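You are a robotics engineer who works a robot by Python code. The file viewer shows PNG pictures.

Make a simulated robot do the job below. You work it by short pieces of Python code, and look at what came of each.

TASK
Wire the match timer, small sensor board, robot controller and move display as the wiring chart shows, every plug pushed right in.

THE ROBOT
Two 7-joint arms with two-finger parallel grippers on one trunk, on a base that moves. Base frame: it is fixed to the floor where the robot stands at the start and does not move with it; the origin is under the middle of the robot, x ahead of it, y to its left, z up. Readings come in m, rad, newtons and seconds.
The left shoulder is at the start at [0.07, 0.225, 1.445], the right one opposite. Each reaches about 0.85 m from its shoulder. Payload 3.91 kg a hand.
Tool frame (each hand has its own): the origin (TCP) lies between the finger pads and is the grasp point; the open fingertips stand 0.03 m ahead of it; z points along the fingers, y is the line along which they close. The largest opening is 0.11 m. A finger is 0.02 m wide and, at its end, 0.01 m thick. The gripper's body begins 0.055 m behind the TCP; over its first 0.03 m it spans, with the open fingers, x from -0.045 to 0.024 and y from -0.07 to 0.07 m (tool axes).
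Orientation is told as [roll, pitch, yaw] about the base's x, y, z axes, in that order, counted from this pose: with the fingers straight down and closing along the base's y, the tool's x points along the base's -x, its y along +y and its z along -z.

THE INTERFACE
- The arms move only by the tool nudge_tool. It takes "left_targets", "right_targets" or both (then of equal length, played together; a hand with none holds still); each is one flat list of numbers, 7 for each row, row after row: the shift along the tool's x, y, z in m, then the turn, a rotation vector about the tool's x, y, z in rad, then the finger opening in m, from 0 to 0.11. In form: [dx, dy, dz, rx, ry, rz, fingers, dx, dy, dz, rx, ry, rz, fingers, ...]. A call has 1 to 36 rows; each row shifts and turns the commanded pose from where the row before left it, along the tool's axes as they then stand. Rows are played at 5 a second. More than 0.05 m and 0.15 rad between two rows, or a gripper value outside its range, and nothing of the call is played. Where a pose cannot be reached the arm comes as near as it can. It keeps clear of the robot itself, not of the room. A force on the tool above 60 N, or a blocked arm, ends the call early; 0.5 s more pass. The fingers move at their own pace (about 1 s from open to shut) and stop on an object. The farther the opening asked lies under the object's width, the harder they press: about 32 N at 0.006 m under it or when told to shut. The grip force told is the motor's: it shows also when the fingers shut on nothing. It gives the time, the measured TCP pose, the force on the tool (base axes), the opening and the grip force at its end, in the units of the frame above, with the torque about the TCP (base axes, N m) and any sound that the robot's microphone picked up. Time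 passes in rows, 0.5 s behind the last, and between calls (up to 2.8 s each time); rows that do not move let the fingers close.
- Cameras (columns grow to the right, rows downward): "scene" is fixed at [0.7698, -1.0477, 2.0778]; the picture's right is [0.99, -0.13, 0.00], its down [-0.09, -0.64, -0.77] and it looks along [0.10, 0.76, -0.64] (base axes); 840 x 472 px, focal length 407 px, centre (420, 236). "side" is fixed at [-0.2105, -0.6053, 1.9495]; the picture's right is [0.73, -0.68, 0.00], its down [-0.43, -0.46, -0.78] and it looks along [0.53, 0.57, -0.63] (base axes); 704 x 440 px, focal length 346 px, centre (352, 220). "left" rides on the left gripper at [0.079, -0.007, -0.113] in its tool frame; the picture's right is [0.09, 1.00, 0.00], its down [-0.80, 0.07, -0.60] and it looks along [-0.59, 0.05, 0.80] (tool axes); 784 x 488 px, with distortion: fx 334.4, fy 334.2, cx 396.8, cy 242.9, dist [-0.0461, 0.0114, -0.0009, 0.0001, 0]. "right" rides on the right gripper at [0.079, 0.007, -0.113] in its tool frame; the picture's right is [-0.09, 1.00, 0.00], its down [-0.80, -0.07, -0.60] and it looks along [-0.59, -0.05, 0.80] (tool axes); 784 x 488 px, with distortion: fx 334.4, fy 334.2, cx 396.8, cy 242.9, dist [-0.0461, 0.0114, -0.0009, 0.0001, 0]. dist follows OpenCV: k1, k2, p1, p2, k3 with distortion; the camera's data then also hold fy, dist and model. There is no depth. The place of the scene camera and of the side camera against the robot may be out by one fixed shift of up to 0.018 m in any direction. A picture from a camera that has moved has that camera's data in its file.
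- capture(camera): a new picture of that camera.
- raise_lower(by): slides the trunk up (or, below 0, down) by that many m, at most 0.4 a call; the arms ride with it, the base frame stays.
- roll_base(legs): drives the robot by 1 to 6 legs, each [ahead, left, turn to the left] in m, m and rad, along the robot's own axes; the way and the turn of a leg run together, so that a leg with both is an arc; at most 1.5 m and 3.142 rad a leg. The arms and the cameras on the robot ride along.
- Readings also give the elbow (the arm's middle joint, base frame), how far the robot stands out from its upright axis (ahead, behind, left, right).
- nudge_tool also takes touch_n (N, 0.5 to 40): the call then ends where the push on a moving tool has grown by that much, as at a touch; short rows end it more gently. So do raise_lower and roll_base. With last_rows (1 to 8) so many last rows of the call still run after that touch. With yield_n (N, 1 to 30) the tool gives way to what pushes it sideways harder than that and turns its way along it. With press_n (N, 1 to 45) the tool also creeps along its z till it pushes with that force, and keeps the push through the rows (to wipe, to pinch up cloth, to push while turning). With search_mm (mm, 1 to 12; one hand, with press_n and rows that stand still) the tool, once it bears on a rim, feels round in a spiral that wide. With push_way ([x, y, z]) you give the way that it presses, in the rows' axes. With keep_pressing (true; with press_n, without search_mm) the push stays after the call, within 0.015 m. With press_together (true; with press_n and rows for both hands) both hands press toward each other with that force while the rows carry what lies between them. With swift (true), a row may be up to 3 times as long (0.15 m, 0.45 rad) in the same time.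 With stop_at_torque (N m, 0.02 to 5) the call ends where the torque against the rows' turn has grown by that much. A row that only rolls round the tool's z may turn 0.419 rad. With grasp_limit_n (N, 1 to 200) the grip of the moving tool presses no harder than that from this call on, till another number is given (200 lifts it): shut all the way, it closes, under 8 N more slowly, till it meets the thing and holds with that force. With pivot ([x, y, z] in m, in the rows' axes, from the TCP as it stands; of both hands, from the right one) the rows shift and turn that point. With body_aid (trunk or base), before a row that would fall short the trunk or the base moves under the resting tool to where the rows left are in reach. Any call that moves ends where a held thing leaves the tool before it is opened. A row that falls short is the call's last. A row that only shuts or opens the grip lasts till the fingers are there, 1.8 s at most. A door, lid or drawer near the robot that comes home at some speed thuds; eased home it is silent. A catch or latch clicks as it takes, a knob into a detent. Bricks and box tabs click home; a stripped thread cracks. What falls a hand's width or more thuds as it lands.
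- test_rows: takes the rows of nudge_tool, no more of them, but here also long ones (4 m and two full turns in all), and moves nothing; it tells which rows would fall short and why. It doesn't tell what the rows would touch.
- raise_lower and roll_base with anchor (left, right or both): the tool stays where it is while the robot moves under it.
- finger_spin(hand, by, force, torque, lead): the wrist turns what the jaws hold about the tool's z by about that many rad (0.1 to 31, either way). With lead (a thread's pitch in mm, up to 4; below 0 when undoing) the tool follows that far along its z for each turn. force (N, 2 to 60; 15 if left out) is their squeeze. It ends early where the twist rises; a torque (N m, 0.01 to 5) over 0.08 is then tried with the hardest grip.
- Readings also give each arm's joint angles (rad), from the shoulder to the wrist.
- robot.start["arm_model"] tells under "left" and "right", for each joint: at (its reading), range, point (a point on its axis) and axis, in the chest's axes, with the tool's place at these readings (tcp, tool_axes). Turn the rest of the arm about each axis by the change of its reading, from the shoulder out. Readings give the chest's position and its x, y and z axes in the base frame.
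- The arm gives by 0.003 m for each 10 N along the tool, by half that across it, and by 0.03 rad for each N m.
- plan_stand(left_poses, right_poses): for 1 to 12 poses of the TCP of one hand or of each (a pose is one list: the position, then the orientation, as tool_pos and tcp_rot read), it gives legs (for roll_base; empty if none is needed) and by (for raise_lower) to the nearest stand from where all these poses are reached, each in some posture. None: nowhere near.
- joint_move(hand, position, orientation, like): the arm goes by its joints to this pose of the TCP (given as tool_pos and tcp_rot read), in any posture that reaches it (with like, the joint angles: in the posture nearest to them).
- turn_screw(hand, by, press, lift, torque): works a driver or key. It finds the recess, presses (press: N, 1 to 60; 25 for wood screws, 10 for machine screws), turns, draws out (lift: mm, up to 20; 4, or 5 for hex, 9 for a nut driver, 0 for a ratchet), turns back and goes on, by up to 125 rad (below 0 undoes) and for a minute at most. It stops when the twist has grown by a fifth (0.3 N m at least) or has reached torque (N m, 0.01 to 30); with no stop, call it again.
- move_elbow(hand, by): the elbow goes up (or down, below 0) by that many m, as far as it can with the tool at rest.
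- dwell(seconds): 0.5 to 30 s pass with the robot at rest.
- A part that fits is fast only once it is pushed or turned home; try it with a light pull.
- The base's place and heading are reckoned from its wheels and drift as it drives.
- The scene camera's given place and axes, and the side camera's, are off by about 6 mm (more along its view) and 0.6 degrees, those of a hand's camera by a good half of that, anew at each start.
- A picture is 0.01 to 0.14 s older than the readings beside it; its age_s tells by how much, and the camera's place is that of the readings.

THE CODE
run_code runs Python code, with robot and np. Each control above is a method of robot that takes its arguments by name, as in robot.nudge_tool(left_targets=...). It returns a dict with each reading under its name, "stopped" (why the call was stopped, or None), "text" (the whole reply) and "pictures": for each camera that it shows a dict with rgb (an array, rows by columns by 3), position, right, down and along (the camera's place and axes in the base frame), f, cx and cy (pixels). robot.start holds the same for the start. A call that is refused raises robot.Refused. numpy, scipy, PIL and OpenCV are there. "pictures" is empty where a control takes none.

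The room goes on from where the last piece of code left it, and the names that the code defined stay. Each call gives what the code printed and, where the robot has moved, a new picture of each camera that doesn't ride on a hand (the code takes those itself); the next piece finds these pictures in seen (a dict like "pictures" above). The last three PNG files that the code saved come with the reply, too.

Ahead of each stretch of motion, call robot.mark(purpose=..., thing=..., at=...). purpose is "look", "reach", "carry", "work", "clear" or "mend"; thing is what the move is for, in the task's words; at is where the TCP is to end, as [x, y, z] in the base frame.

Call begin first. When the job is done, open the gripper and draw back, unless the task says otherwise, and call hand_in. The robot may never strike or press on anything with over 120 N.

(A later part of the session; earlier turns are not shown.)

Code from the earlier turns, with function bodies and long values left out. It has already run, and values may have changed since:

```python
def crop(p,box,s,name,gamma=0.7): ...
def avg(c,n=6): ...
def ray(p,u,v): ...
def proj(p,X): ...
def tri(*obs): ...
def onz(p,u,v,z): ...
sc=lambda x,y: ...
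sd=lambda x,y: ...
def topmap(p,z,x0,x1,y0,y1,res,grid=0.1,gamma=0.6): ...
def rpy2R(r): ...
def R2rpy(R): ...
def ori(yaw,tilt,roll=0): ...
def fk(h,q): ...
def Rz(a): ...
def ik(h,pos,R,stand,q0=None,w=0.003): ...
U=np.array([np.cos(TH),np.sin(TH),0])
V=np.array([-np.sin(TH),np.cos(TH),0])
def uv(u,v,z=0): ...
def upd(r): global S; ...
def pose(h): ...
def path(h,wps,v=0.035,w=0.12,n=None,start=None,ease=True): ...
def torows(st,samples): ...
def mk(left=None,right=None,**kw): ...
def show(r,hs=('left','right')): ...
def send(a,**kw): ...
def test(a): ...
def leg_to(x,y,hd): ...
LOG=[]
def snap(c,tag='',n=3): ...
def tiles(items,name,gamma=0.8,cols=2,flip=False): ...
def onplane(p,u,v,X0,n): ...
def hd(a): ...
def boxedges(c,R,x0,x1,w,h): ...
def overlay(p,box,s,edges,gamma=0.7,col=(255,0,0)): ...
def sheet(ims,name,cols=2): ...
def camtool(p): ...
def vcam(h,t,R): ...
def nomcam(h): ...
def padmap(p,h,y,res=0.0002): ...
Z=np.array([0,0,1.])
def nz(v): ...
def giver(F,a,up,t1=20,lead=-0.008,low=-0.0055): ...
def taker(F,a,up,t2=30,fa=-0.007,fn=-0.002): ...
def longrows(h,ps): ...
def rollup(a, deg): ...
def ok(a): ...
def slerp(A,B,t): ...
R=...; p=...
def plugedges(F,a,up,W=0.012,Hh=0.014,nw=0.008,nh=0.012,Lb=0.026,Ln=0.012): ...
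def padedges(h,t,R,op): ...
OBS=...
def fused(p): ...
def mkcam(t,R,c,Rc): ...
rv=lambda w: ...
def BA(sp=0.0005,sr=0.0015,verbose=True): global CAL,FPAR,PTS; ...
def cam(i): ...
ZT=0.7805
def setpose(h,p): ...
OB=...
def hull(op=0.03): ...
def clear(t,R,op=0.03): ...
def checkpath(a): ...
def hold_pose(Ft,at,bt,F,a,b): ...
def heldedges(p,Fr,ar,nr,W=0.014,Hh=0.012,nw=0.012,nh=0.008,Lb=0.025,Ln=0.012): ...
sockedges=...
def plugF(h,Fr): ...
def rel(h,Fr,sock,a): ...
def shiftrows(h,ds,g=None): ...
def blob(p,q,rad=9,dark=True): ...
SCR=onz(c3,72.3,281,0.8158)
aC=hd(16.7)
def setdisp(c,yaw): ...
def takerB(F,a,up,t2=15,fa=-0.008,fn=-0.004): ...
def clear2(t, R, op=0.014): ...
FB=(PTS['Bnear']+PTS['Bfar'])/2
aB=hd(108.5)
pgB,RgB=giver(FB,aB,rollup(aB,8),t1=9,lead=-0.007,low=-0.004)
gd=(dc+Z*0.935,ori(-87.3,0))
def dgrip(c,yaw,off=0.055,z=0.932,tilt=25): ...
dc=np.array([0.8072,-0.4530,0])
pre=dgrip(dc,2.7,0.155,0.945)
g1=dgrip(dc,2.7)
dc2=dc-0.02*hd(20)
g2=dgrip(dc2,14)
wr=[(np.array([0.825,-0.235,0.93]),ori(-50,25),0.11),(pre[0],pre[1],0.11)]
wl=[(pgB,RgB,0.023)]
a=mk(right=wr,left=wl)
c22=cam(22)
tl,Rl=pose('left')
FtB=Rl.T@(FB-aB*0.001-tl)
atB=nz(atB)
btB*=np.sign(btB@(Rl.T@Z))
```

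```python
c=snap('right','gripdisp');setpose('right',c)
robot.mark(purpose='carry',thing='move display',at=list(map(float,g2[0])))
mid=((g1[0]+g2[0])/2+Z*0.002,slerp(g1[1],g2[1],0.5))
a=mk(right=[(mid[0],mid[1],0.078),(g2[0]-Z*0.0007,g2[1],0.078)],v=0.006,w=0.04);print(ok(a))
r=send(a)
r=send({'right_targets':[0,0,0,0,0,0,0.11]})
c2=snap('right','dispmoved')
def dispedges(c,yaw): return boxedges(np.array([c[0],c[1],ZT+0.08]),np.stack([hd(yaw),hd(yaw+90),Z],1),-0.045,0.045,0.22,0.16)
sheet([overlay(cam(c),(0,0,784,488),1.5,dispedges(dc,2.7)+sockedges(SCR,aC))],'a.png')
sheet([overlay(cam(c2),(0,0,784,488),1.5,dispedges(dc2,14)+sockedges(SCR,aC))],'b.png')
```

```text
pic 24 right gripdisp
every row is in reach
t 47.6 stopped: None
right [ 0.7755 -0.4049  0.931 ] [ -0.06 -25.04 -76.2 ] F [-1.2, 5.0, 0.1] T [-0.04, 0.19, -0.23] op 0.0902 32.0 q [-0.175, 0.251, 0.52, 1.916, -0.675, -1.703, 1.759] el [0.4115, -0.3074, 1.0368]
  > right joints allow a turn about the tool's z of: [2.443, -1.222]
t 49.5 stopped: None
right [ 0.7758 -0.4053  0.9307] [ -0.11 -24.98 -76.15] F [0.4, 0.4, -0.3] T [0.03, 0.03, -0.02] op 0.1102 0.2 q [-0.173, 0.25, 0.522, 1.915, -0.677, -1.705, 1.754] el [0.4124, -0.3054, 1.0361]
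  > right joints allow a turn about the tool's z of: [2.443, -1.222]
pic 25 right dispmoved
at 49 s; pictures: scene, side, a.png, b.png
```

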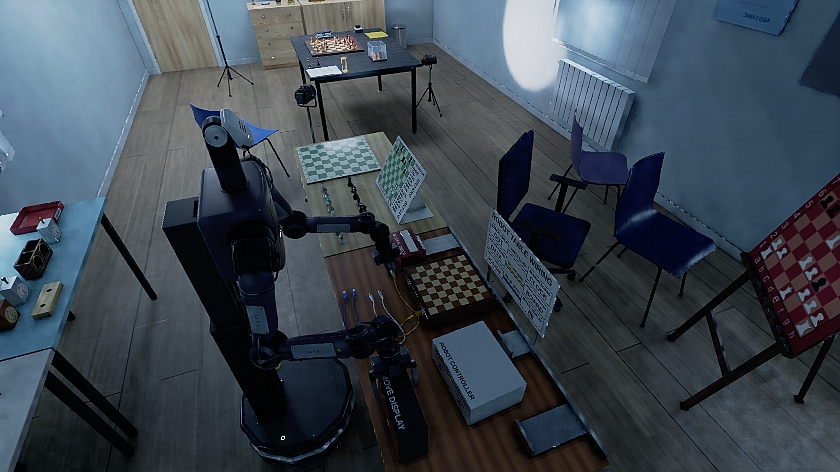

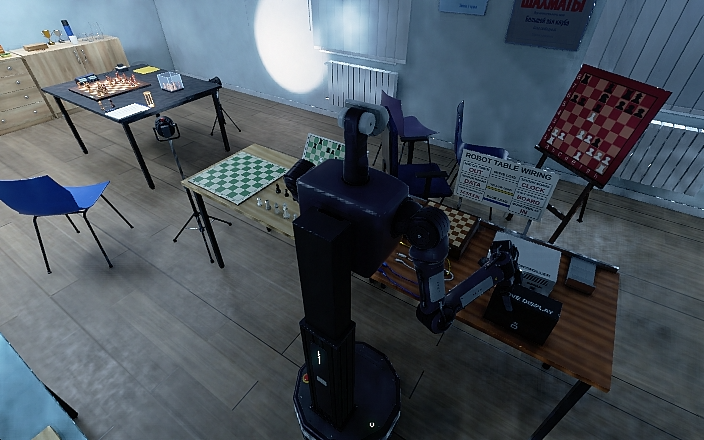

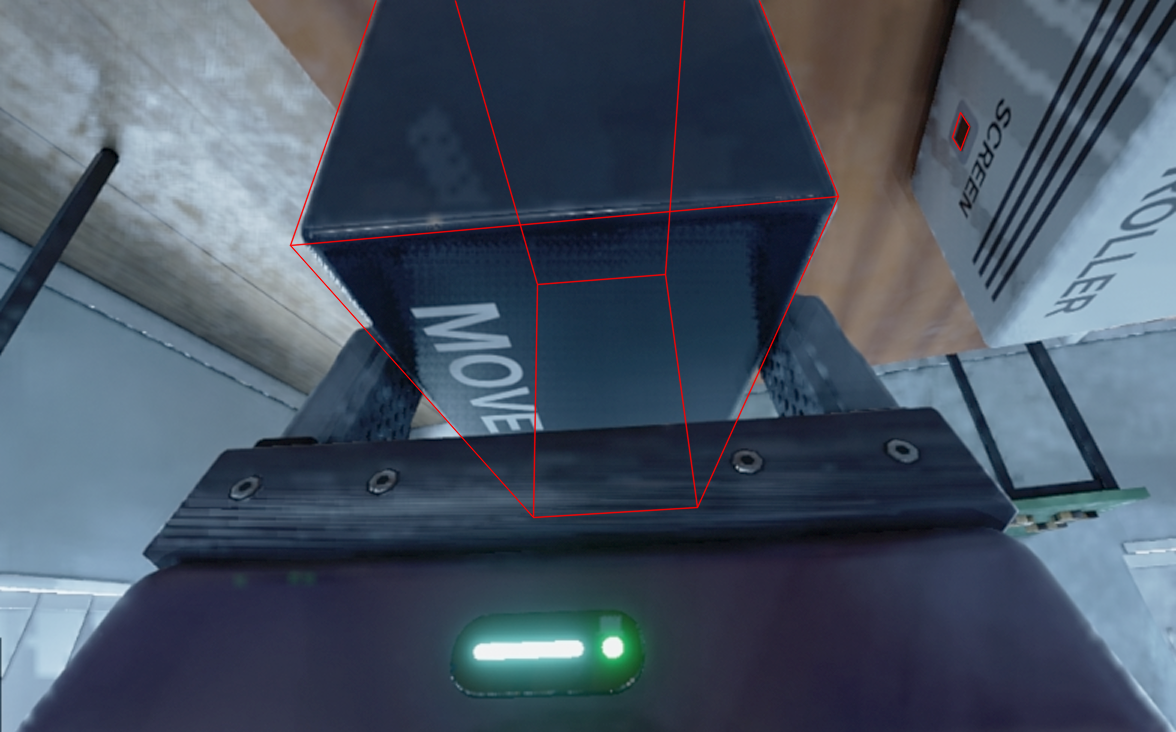

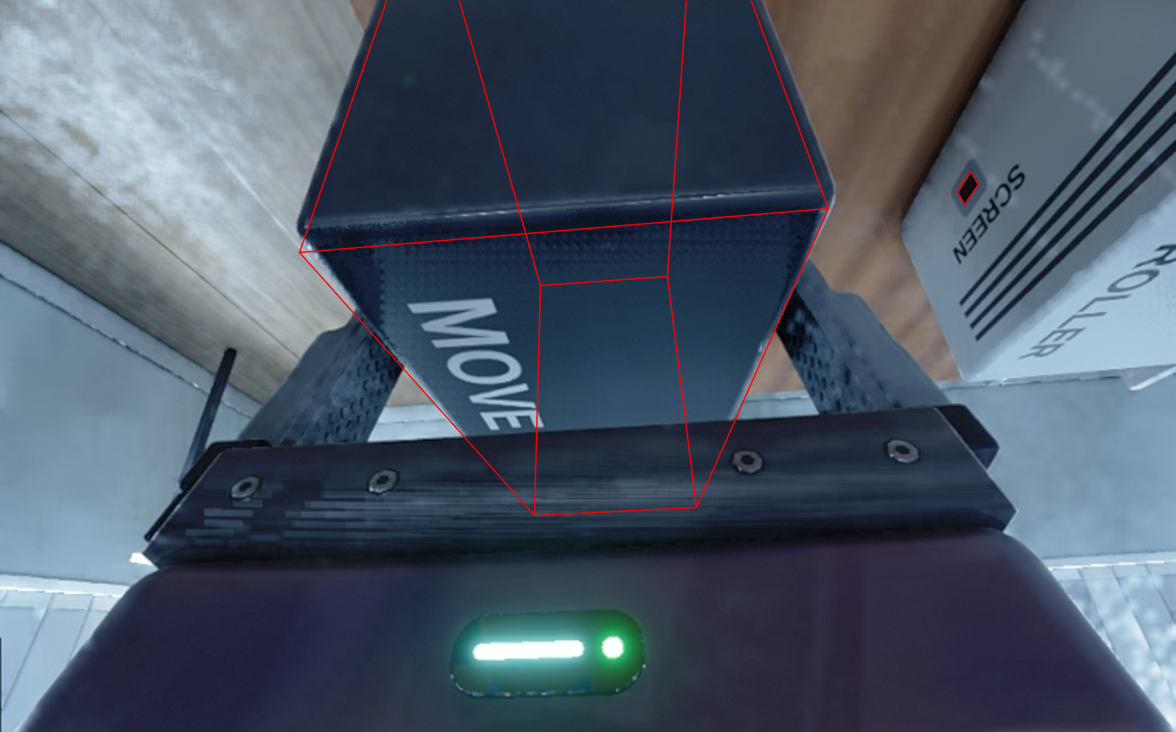

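```python
s24=blob(LOG[24],(641,87),13);s25=blob(LOG[25],(645,125),13);print(s24,s25,blob(LOG[3],(72,281),8))
tiles([(LOG[24],(620,55,690,155),7),(LOG[25],(620,95,700,185),7)],'a.png',0.6)
```

```text
[641.113   88.0564] [644.9754 124.92  ] [ 71.9823 281.0883]
at 49 s; pictures: a.png
```

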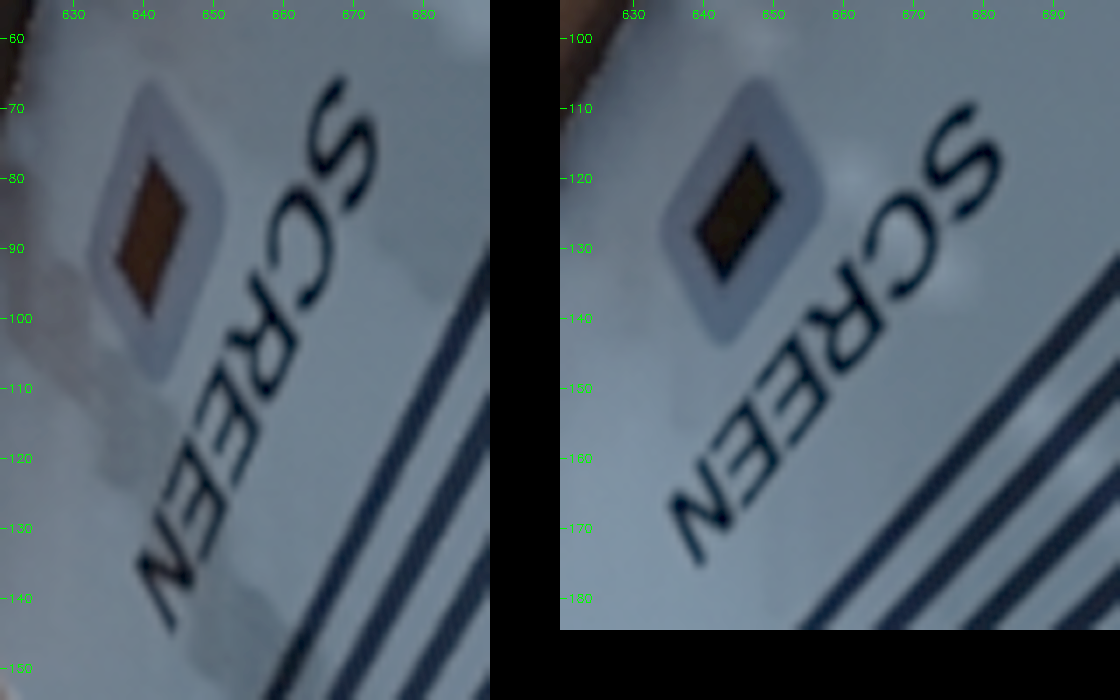

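```python
OBS['BOARD'][22]=(606.9,28.4);OBS['Oc'][22]=(625.2,28);OBS['Dc'][22]=(611.3,83);OBS['Rc'][22]=(616.7,70.8)
OBS['SCREEN']={3:(72.1,281.05),22:(575.9,175.6),24:(641.1,88.2),25:(645,125)}
del OBS['dispBL']
BA(sp=0.0006,sr=0.002,verbose=False)
print({h:CAL[h][0] for h in CAL})
for n in('BOARD','Dc','Rc','Oc','bar1','SCREEN','DATA','CLOCK','OUT'): print(n,PTS[n],PTS[n]@aC)
BO,SCR=PTS['BOARD'],PTS['SCREEN'];hC=np.degrees(np.arctan2(*(BO-SCR)[[1,0]]))-90;print(hC,np.linalg.norm(BO-SCR))
for q in[(647,114.5),(651.5,122.7),(642.7,135.3),(638.3,127.8)]:
    X=onplane(cam(25),*q,SCR,aC)-SCR;print(np.round([X@hd(106.7)*1e3,X[2]*1e3],1),end=' ')
dc2=dc2+hd(104)*0.003;OB['disp']=(dc2-0.045*hd(14),14,0.09,0.11,0.16)
setpose('right',LOG[25]);setpose('left',LOG[23])
tl,Rl=pose('left');tr,Rr_=pose('right')
H=np.array([0.80,-0.04,0.905]);aH=hd(38)
ph,Rh=hold_pose(FtB,atB,btB,H,aH,hd(128));pt,Rt=takerB(H,aH,Z,t2=12)
wl=[(tl+[-0.012,-0.008,0.045],slerp(Rl,Rh,0.08),0),(tl+(ph-tl)*0.5+[-0.015,0,0.045],slerp(Rl,Rh,0.5),0),(ph,Rh,0)]
out=dgrip(dc2,14,0.16,0.945)
prt=pt-0.045*Rt[:,2]
wr=[(out[0],out[1],0.11),((out[0]+prt)/2+[0.01,0,0],rv(-V*np.radians(10))@slerp(out[1],Rt,0.55),0.05),(prt,Rt,0.034)]
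a=mk(left=wl,right=wr);checkpath(a)
```

```text
{'left': array([ 0.0737, -0.0063, -0.1063]), 'right': array([ 0.0753,  0.0092, -0.1109])}
BOARD [ 0.9299 -0.2935  0.8166] 0.806355676610486
Dc [ 0.9372 -0.3158  0.8363] 0.8069180718691866
Rc [ 0.9342 -0.3056  0.8387] 0.8070045483289889
Oc [ 0.927  -0.2823  0.8364] 0.8067884852836256
bar1 [ 0.9194 -0.2558  0.8573] 0.80707768815388
SCREEN [ 0.9685 -0.4253  0.8185] 0.8054841112490381
DATA [ 0.8991 -0.0513  0.8156] 0.8464127983051838
CLOCK [0.8613 0.1046 0.8159] 0.8550509460506958
OUT [0.8195 0.2914 0.8165] 0.8686299492748739
16.336375671268016 0.13734495618046633
[ 6.  -4.3] [5.8 3.9] [-6.3  3.7] [-6.6 -4.4] left {'table': (0.015, 1), 'timer': (0.024, 1), 'board': (0.039, 3), 'ctrl': (0.218, 18), 'disp': (0.295, 18)}
right {'table': (0.122, 1), 'timer': (0.255, 18), 'board': (0.139, 18), 'ctrl': (0.103, 9), 'disp': (0.007, 3)}
18 rows: every row is in reach
at 49 s; pictures: scene, side
```

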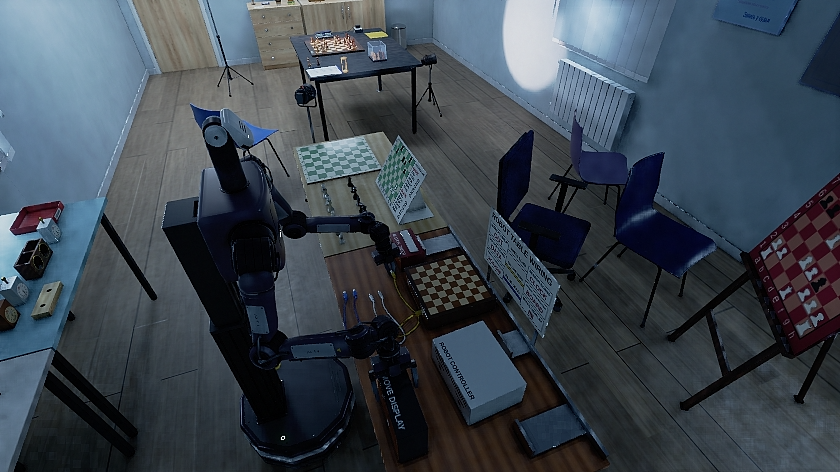

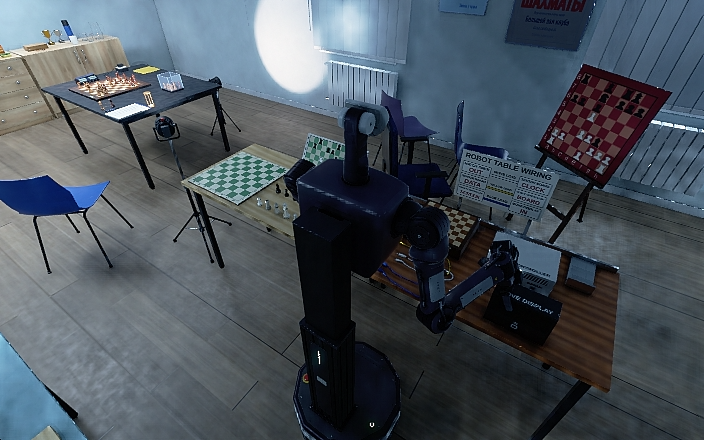

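```python
robot.mark(purpose='carry',thing='yellow lead',at=list(map(float,ph)))
r=send(a)
b=snap('left','passB');c=snap('right','passB')
setpose('left',b);setpose('right',c);tl,Rl=pose('left')
F=tl+Rl@FtB;a_=Rl@atB;b_=Rl@btB;n_=np.cross(a_,b_)
E=plugedges(F,a_,b_,W=0.012,Lb=0.025,Ln=0.013)
crop(b,(0,0,784,488),1.3,'a.png',0.8);crop(c,(0,0,784,488),1.3,'b.png',0.8)
q=proj(cam(c),F)[0].astype(int)
sheet([overlay(cam(b),(330,130,470,270),5,E),overlay(cam(c),(q[0]-70,q[1]-60,q[0]+70,q[1]+80),5,E)],'c.png')
```

```text
t 54.0 stopped: None
left [ 0.7897 -0.0133  0.9041] [  89.9     0.23 -151.49] F [-0.2, 0.0, -0.2] T [0.02, 0.02, -0.01] op 0.0119 32.2 q [0.248, 0.162, -0.611, 1.143, -0.766, 0.41, -1.587] el [0.4047, 0.2779, 1.039]
right [ 0.7715 -0.059   0.9719] [  -0.06   12.03 -141.52] F [0.0, -0.3, -0.8] T [0.0, 0.03, 0.04] op 0.034 0.1 q [-0.059, -0.047, -0.159, 2.066, 0.021, -1.812, 2.826] el [0.4227, -0.2005, 1.0216]
  > left joints allow a turn about the tool's z of: [2.967, -2.443]
  > right joints allow a turn about the tool's z of: [0.698, -1.047]
pic 26 left passB
pic 27 right passB
at 54 s; pictures: scene, side, a.png, b.png, c.png
```

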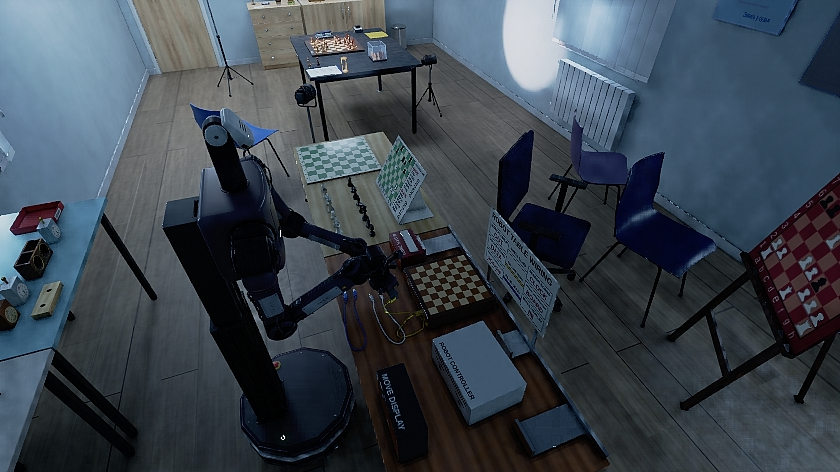

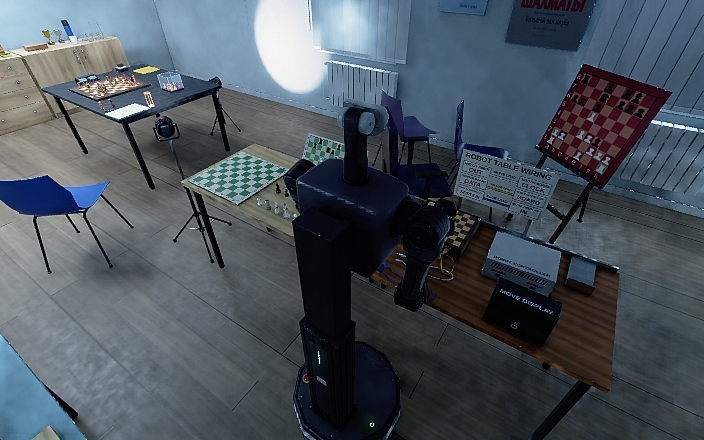

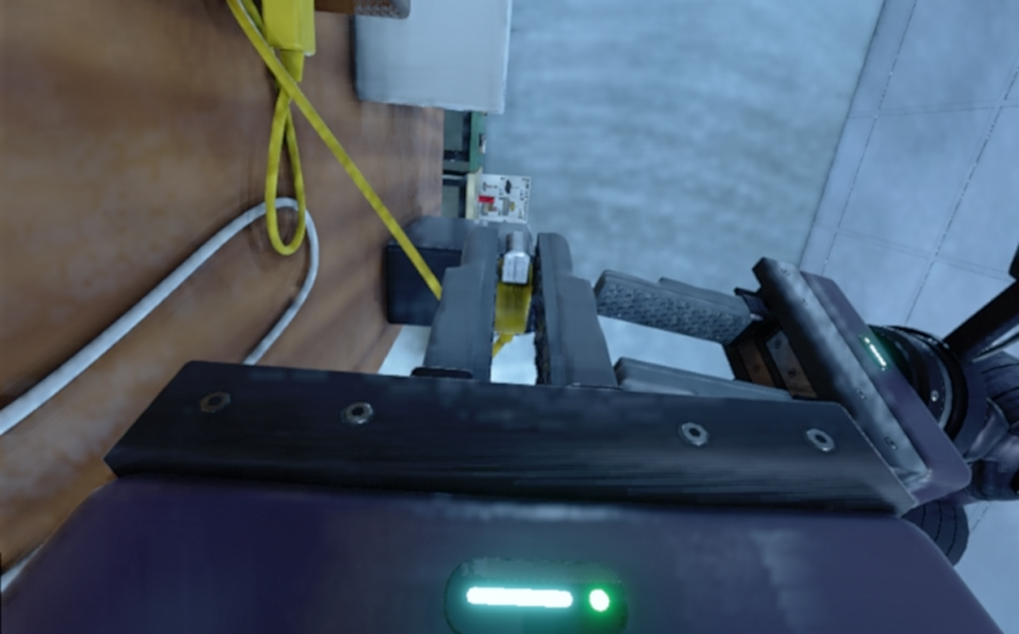

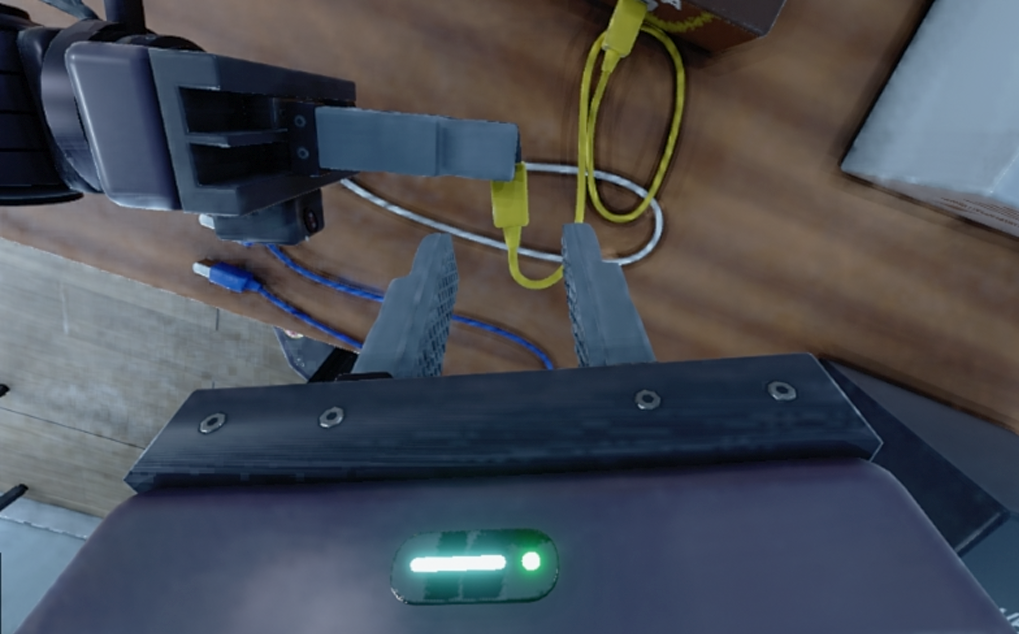

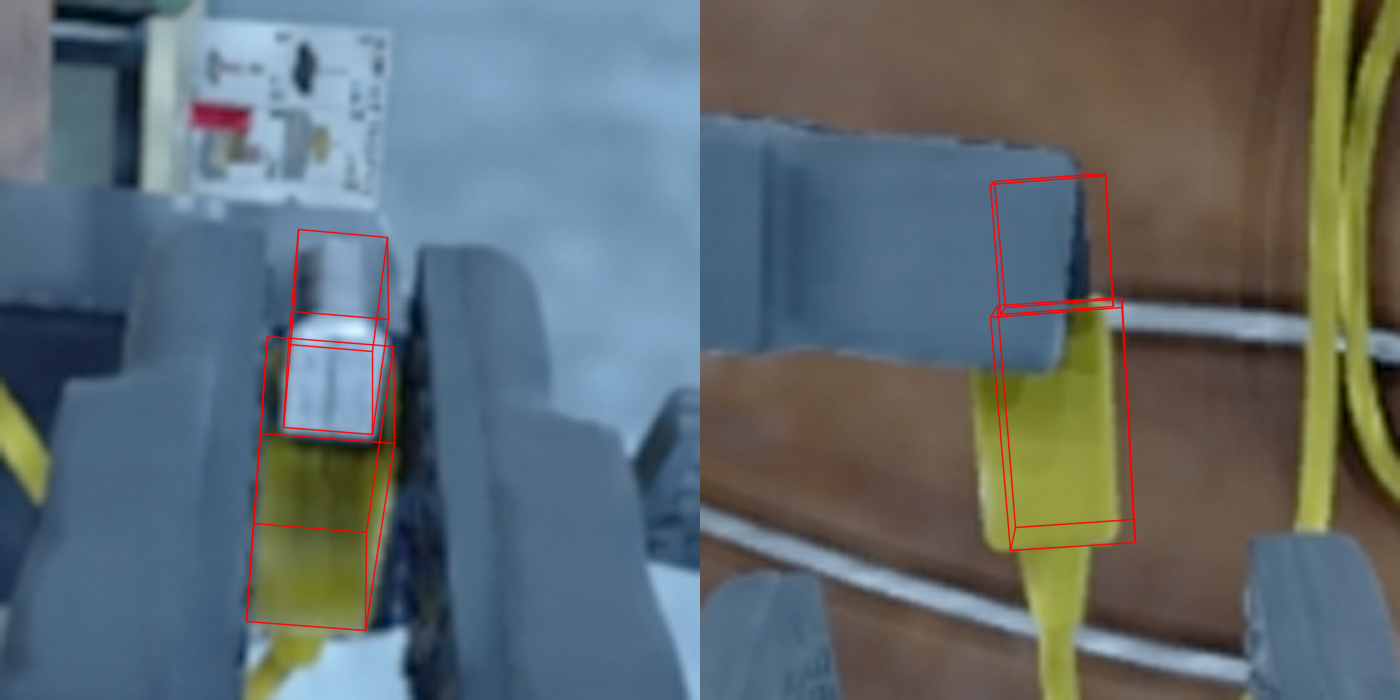

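```python
F=F+b_*0.0017
pt,Rt=takerB(F,a_,n_,t2=12)
robot.mark(purpose='reach',thing='yellow lead',at=list(map(float,pt)))
a=mk(right=[(pt,Rt,0.030)],v=0.012);print(ok(a))
r=send(a)
c=snap('right','takeB')
E=plugedges(F,a_,b_,W=0.012,Lb=0.025,Ln=0.013)
sheet([overlay(cam(c),(330,110,460,250),6,E)],'c.png')
print(pt,fused(c)[0])
```

```text
every row is in reach
t 55.6 stopped: None
right [ 0.7803 -0.0544  0.9268] [   0.11   11.97 -142.61] F [0.4, -0.3, -0.3] T [-0.01, 0.01, 0.0] op 0.0305 0.0 q [-0.07, -0.009, -0.211, 1.957, 0.188, -1.682, 2.737] el [0.4203, -0.212, 1.0202]
  > right joints allow a turn about the tool's z of: [1.047, -1.92]
pic 28 right takeB
[ 0.7796 -0.0532  0.9281] [ 0.78   -0.0541  0.9268]
at 56 s; pictures: scene, side, c.png
```

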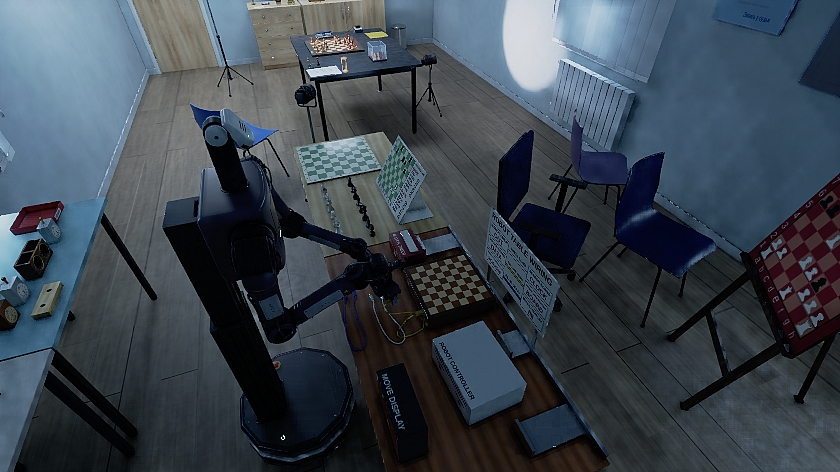

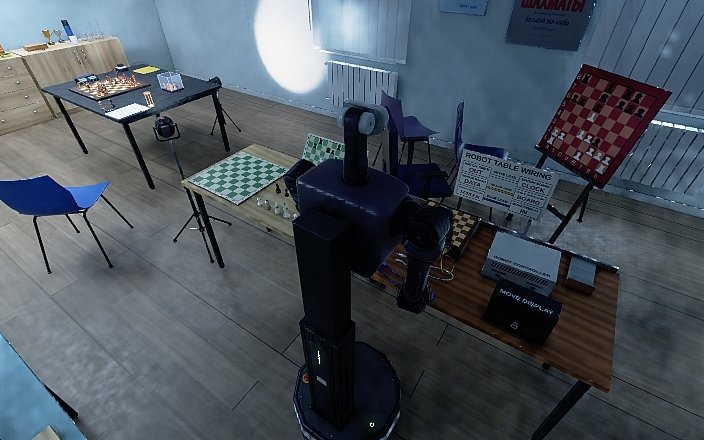

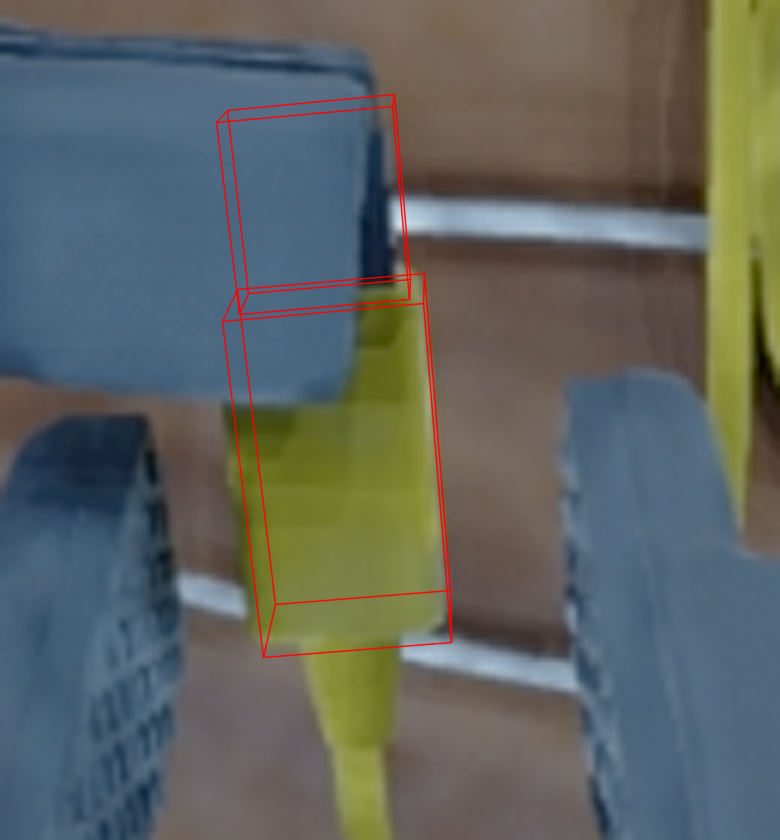

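```python
robot.mark(purpose='carry',thing='yellow lead',at=list(map(float,pt)))
r=send({'right_targets':[0,-0.002,0,0,0,0,0.026, 0,0,0,0,0,0,0.0]})
c0=snap('right','bothB')
r=send({'left_targets':[0,0,0,0,0,0,0.028]})
c=snap('right','heldB');b=snap('left','heldB')
tr=(fused(c)[0]+fused(c0)[0])/2;Rr_=fused(c)[1]
Fr=Rr_.T@(F-tr);ar=Rr_.T@a_;nr=Rr_.T@n_;print(Fr,ar,nr)
Fr[1]=0;ar[1]=0;ar=nz(ar);nr[1]=0;nr=nz(nr-ar*(nr@ar))
E=heldedges(c,Fr,ar,nr,Ln=0.013)
sheet([overlay(cam(c),(330,110,460,250),5,E),overlay(cam(b),(330,140,460,280),5,E)],'c.png')
```

```text
t 56.5 stopped: None
right [ 0.7795 -0.0543  0.9286] [   0.11   11.97 -142.61] F [0.8, -0.6, -0.6] T [-0.09, -0.03, 0.02] op 0.0138 32.0 q [-0.07, -0.007, -0.216, 1.957, 0.19, -1.684, 2.742] el [0.4227, -0.2128, 1.0224]
  > right joints allow a turn about the tool's z of: [1.047, -1.92]
pic 29 right bothB
t 57.3 stopped: None
left [ 0.7897 -0.013   0.9045] [  89.9     0.17 -151.49] F [0.7, 1.0, 0.7] T [-0.01, -0.03, -0.02] op 0.0277 0.1 q [0.248, 0.164, -0.611, 1.148, -0.766, 0.408, -1.585] el [0.4053, 0.2776, 1.0372]
  > left joints allow a turn about the tool's z of: [2.967, -2.443]
pic 30 right heldB
pic 31 left heldB
[ 0.0193 -0.0003  0.0284] [ 0.9787 -0.0062  0.205 ] [ 0.205   0.0002 -0.9788]
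at 57 s; pictures: scene, side, c.png
```

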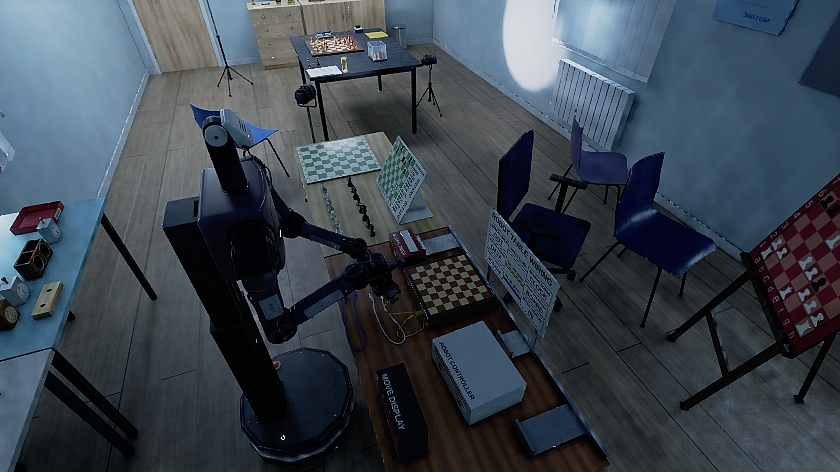

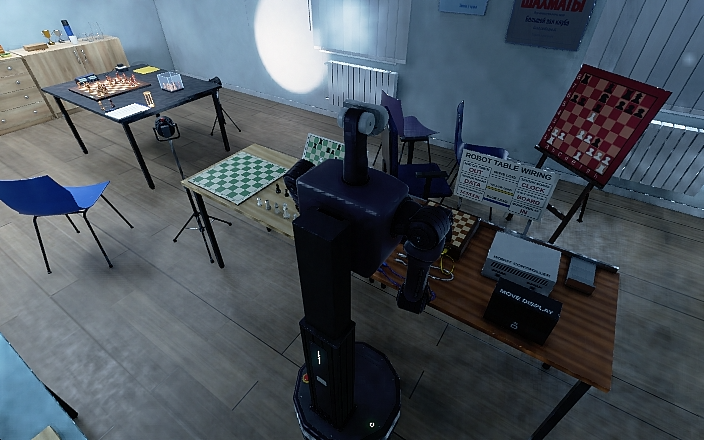

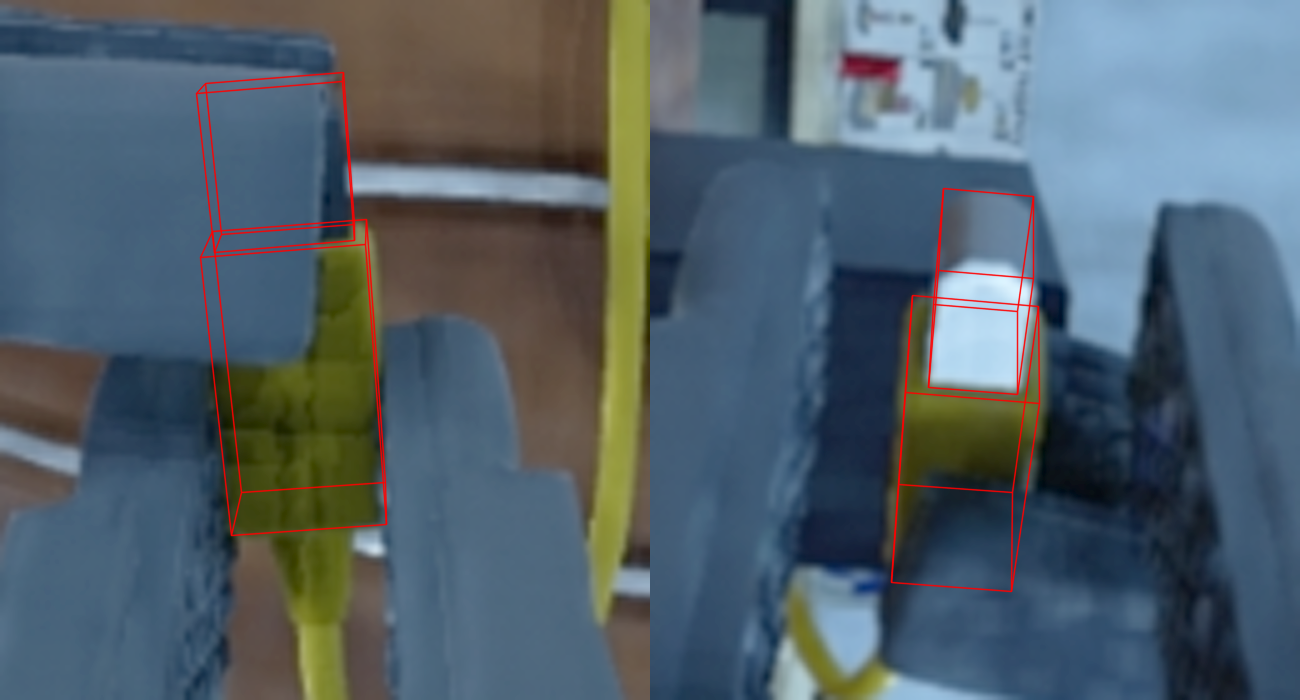

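```python
aC=hd(16.5);lC=hd(106.5)
BOt=np.array([0.9312,-0.2942,0.8159])
OB['ctrl']=(np.array([0.9505,-0.360,0]),16.5,0.2,0.136,0.115)
setpose('right',LOG[30]);setpose('left',LOG[31]);tl,Rl=pose('left');tr,Rr_=pose('right')
pi_,Ri=hold_pose(Fr,ar,nr,BOt-aC*0.02,aC,Z)
# white plugs from the earlier stills
def axispt(p,q,z=0.7868): return onz(cam(p),*q,z)
w2b=axispt(16,(254.8,208.8));w1b=axispt(16,(200.5,214));print(w2b,w1b,PTS['w2tip'],PTS['w1tip'])
for t_,e in(('w2tip',axispt(5,(645.5,205.7))),('w1tip',axispt(5,(660,146.5)))):
    d=PTS[t_]-e;print(t_,np.degrees(np.arctan2(d[1],d[0])),np.linalg.norm(d))
def wgrip(F,a,t2=18,fa=-0.003,low=-0.005,up=Z):
    t=np.radians(t2);z=np.sin(t)*a-np.cos(t)*up;x=-np.cos(t)*a-np.sin(t)*up;R=np.stack([x,np.cross(z,x),z],1)
    fc=0.03*z-0.01*x;rc=0.03*z+0.01*x
    return F+a*(fa-fc@a)+up*(low-rc@up),R
aW=hd(112);FW=PTS['w2tip']-aW*0.013;FW[2]=0.7868
pw,Rw=wgrip(FW,aW)
back=tl-0.045*Rl[:,2]+0.008*a_
wl=[(back,Rl,0.028),(np.array([0.75,0.06,0.905]),ori(-20,35),0.026),(np.array([0.745,0.07,0.885]),ori(50,22),0.026),(pw+Z*0.045,Rw,0.026)]
wr=[(tr+0.03*hd(-52),Rr_,0),(pi_-aC*0.02+lC*0.11+Z*0.035,slerp(Rr_,Ri,0.8),0),(pi_-aC*0.004+lC*0.03+Z*0.005,Ri,0),(pi_,Ri,0)]
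a=mk(left=wl,right=wr);checkpath(a)
p,R=pose('right');m=[]
for r_ in np.array(a['right_targets']).reshape(-1,7):
    p=p+R@r_[:3];R=R@rv(r_[3:6]);m.append(min(clear2(p,R).values()))
print(np.round(m,3))
print(robot.test_rows(left_targets=longrows('left',[w[:2] for w in wl]+[(pw,Rw)]))['text'])
```

```text
[0.7386 0.0993 0.7868] [0.7021 0.0847 0.7868] [0.7333 0.11   0.7861] [0.6968 0.0957 0.7859]
w2tip 109.76431086924639 0.04407503160524563
w1tip 110.21687567326248 0.043599606057749166
left {'table': (0.046, 41), 'timer': (0.045, 2), 'board': (0.05, 1), 'ctrl': (0.216, 41), 'disp': (0.28, 37)}
right {'table': (0.028, 41), 'timer': (0.245, 1), 'board': (0.087, 15), 'ctrl': (0.029, 41), 'disp': (0.014, 36)}
Traceback (most recent call last):
  File "code49", line 21, in <module>
    a=mk(left=wl,right=wr);checkpath(a)
                           ~~~~~~~~~^^^
  File "code25", line 28, in checkpath
    print(len(rows)//7,'rows:',ok(a))
                               ~~^^^
  File "code17", line 6, in ok
    t=robot.test_rows(**a)['text'];return t if len(t)<30 else t[:150]
      ~~~~~~~~~~~~~~~^^^^^
Refused: targets must be a list of 7 to 252 entries
at 57 s; pictures: none, as the robot has not moved
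```

```python
wl=[(back,Rl,0.028),(np.array([0.765,0.0,0.905]),slerp(Rl,ori(-38,28),0.55),0.026),(np.array([0.765,-0.01,0.89]),ori(-38,28),0.026)]
print(proj(mkcam(*wl[-1][:2],*CAL['left']),[BOt]))
a=mk(left=wl,right=wr,w=0.135);checkpath(a)
p,R=pose('right');m=[]
for r_ in np.array(a['right_targets']).reshape(-1,7):
    p=p+R@r_[:3];R=R@rv(r_[3:6]);m.append(min(clear2(p,R).values()))
print(np.round(m,3))
robot.mark(purpose='carry',thing='yellow lead to the robot controller BOARD socket',at=list(map(float,pi_)))
if ok(a).startswith('every') and min(m)>0.01:
    r=send(a)
    c=snap('right','preBOARD');b=snap('left','preBOARD')
    crop(b,(0,0,784,488),1.3,'a.png',0.7);crop(c,(0,0,784,488),1.3,'b.png',0.7)
    E=heldedges(c,Fr,ar,nr,Ln=0.013)+sockedges(BOt,aC);q=proj(cam(b),BOt)[0].astype(int)
    sheet([overlay(cam(b),(q[0]-60,q[1]-35,q[0]+30,q[1]+35),10,E,0.55)],'c.png')
```

```text
[[286.4369 282.3595]]
left {'table': (0.05, 1), 'timer': (0.045, 2), 'board': (0.05, 1), 'ctrl': (0.235, 1), 'disp': (0.276, 19)}
right {'table': (0.028, 19), 'timer': (0.247, 1), 'board': (0.087, 7), 'ctrl': (0.029, 19), 'disp': (0.015, 16)}
19 rows: every row is in reach
[0.168 0.156 0.144 0.132 0.118 0.104 0.091 0.079 0.07  0.063 0.049 0.035 0.023 0.017 0.017 0.019 0.02  0.022 0.022]
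t 62.2 stopped: None
left [ 0.7645 -0.0111  0.8881] [  0.   -27.79 -37.82] F [0.2, 0.7, -0.6] T [-0.02, 0.0, -0.03] op 0.0269 0.0 q [0.021, -0.124, -0.581, 1.625, -0.166, -1.241, -0.15] el [0.3593, 0.1795, 1.0276]
right [ 0.8882 -0.3066  0.8391] [   0.34   11.86 -163.12] F [1.5, -0.1, -0.3] T [-0.03, 0.03, -0.01] op 0.0138 32.1 q [0.222, -0.03, 0.534, 1.438, 0.182, -1.435, 2.361] el [0.5079, -0.2005, 1.0323]
  > left joints allow a turn about the tool's z of: [5.411, 0.0]
  > right joints allow a turn about the tool's z of: [2.967, -6.283]
pic 32 right preBOARD
pic 33 left preBOARD
at 62 s; pictures: scene, side, a.png, b.png, c.png
```

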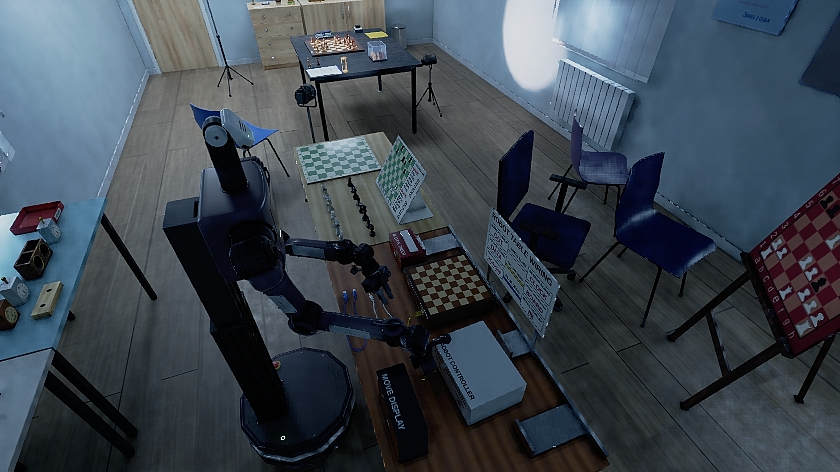

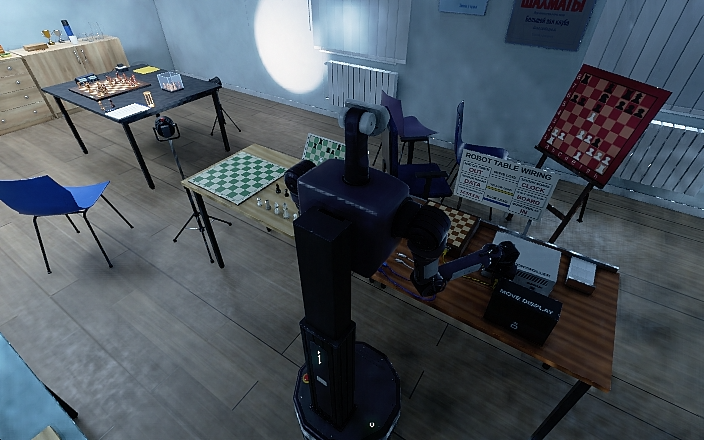

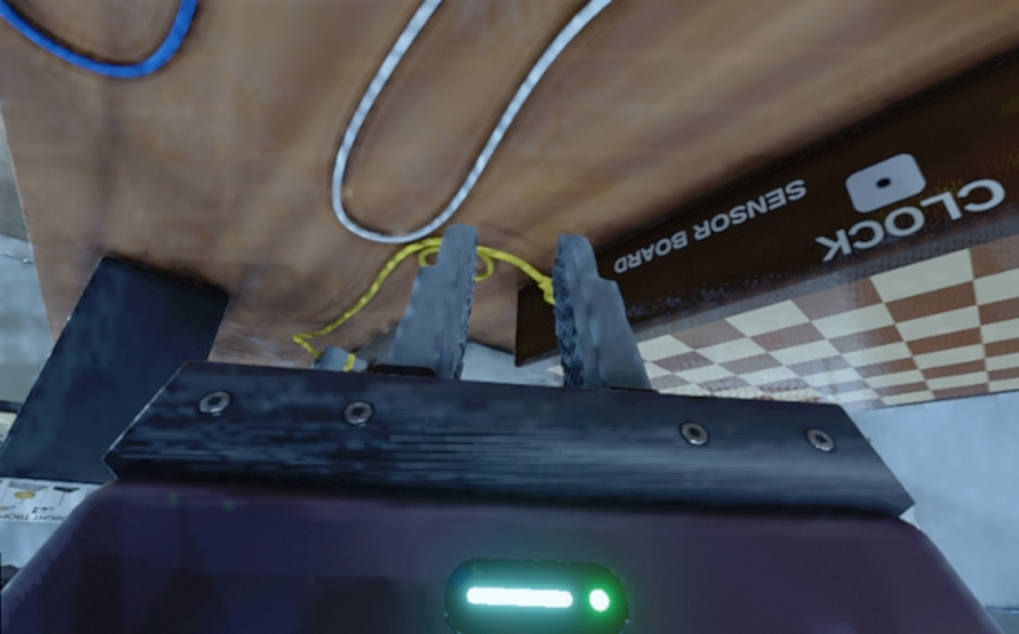

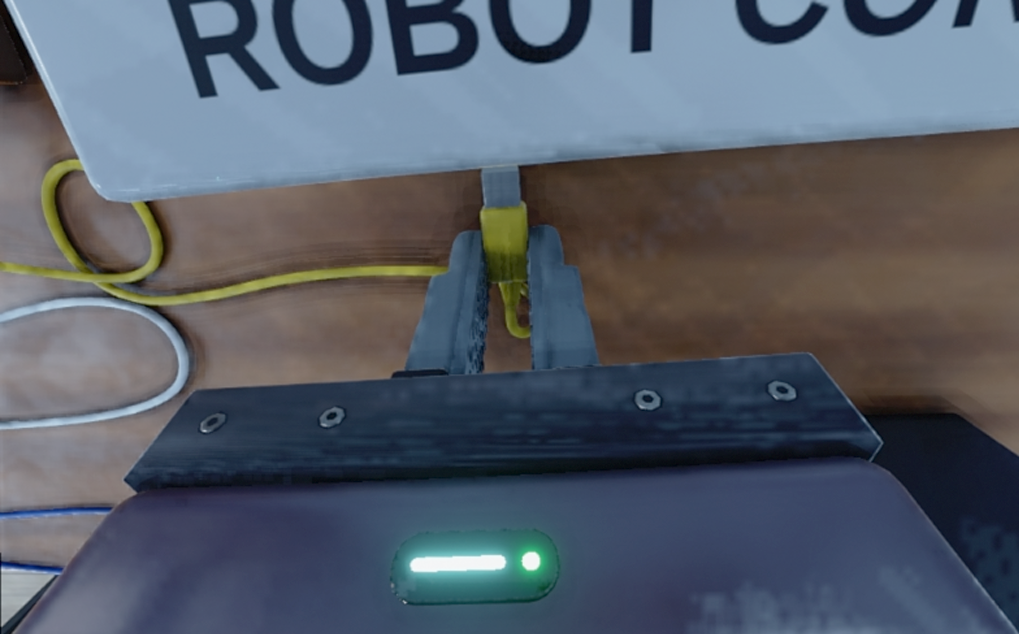

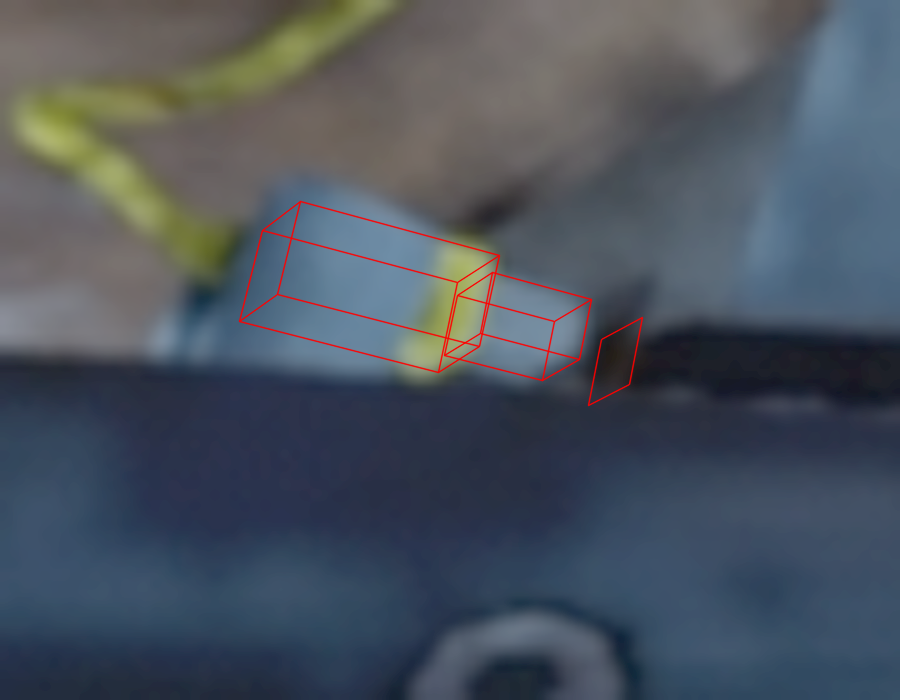

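```python
tiles([(LOG[22],(660,10,784,160),6)],'a.png',0.8)
tiles([(LOG[32],(130,20,330,90),5),(LOG[32],(330,10,530,80),5)],'b.png',0.8,cols=1)
sheet([overlay(cam(32),(330,110,460,250),6,heldedges(LOG[32],Fr,ar,nr,Ln=0.013))],'c.png')
print(blob(LOG[33],proj(cam(33),PTS['CLOCK'])[0]),proj(cam(33),PTS['CLOCK']))
```

```text
[679.2462 140.2161] [[677.7355 138.4204]]
at 62 s; pictures: a.png, b.png, c.png
```

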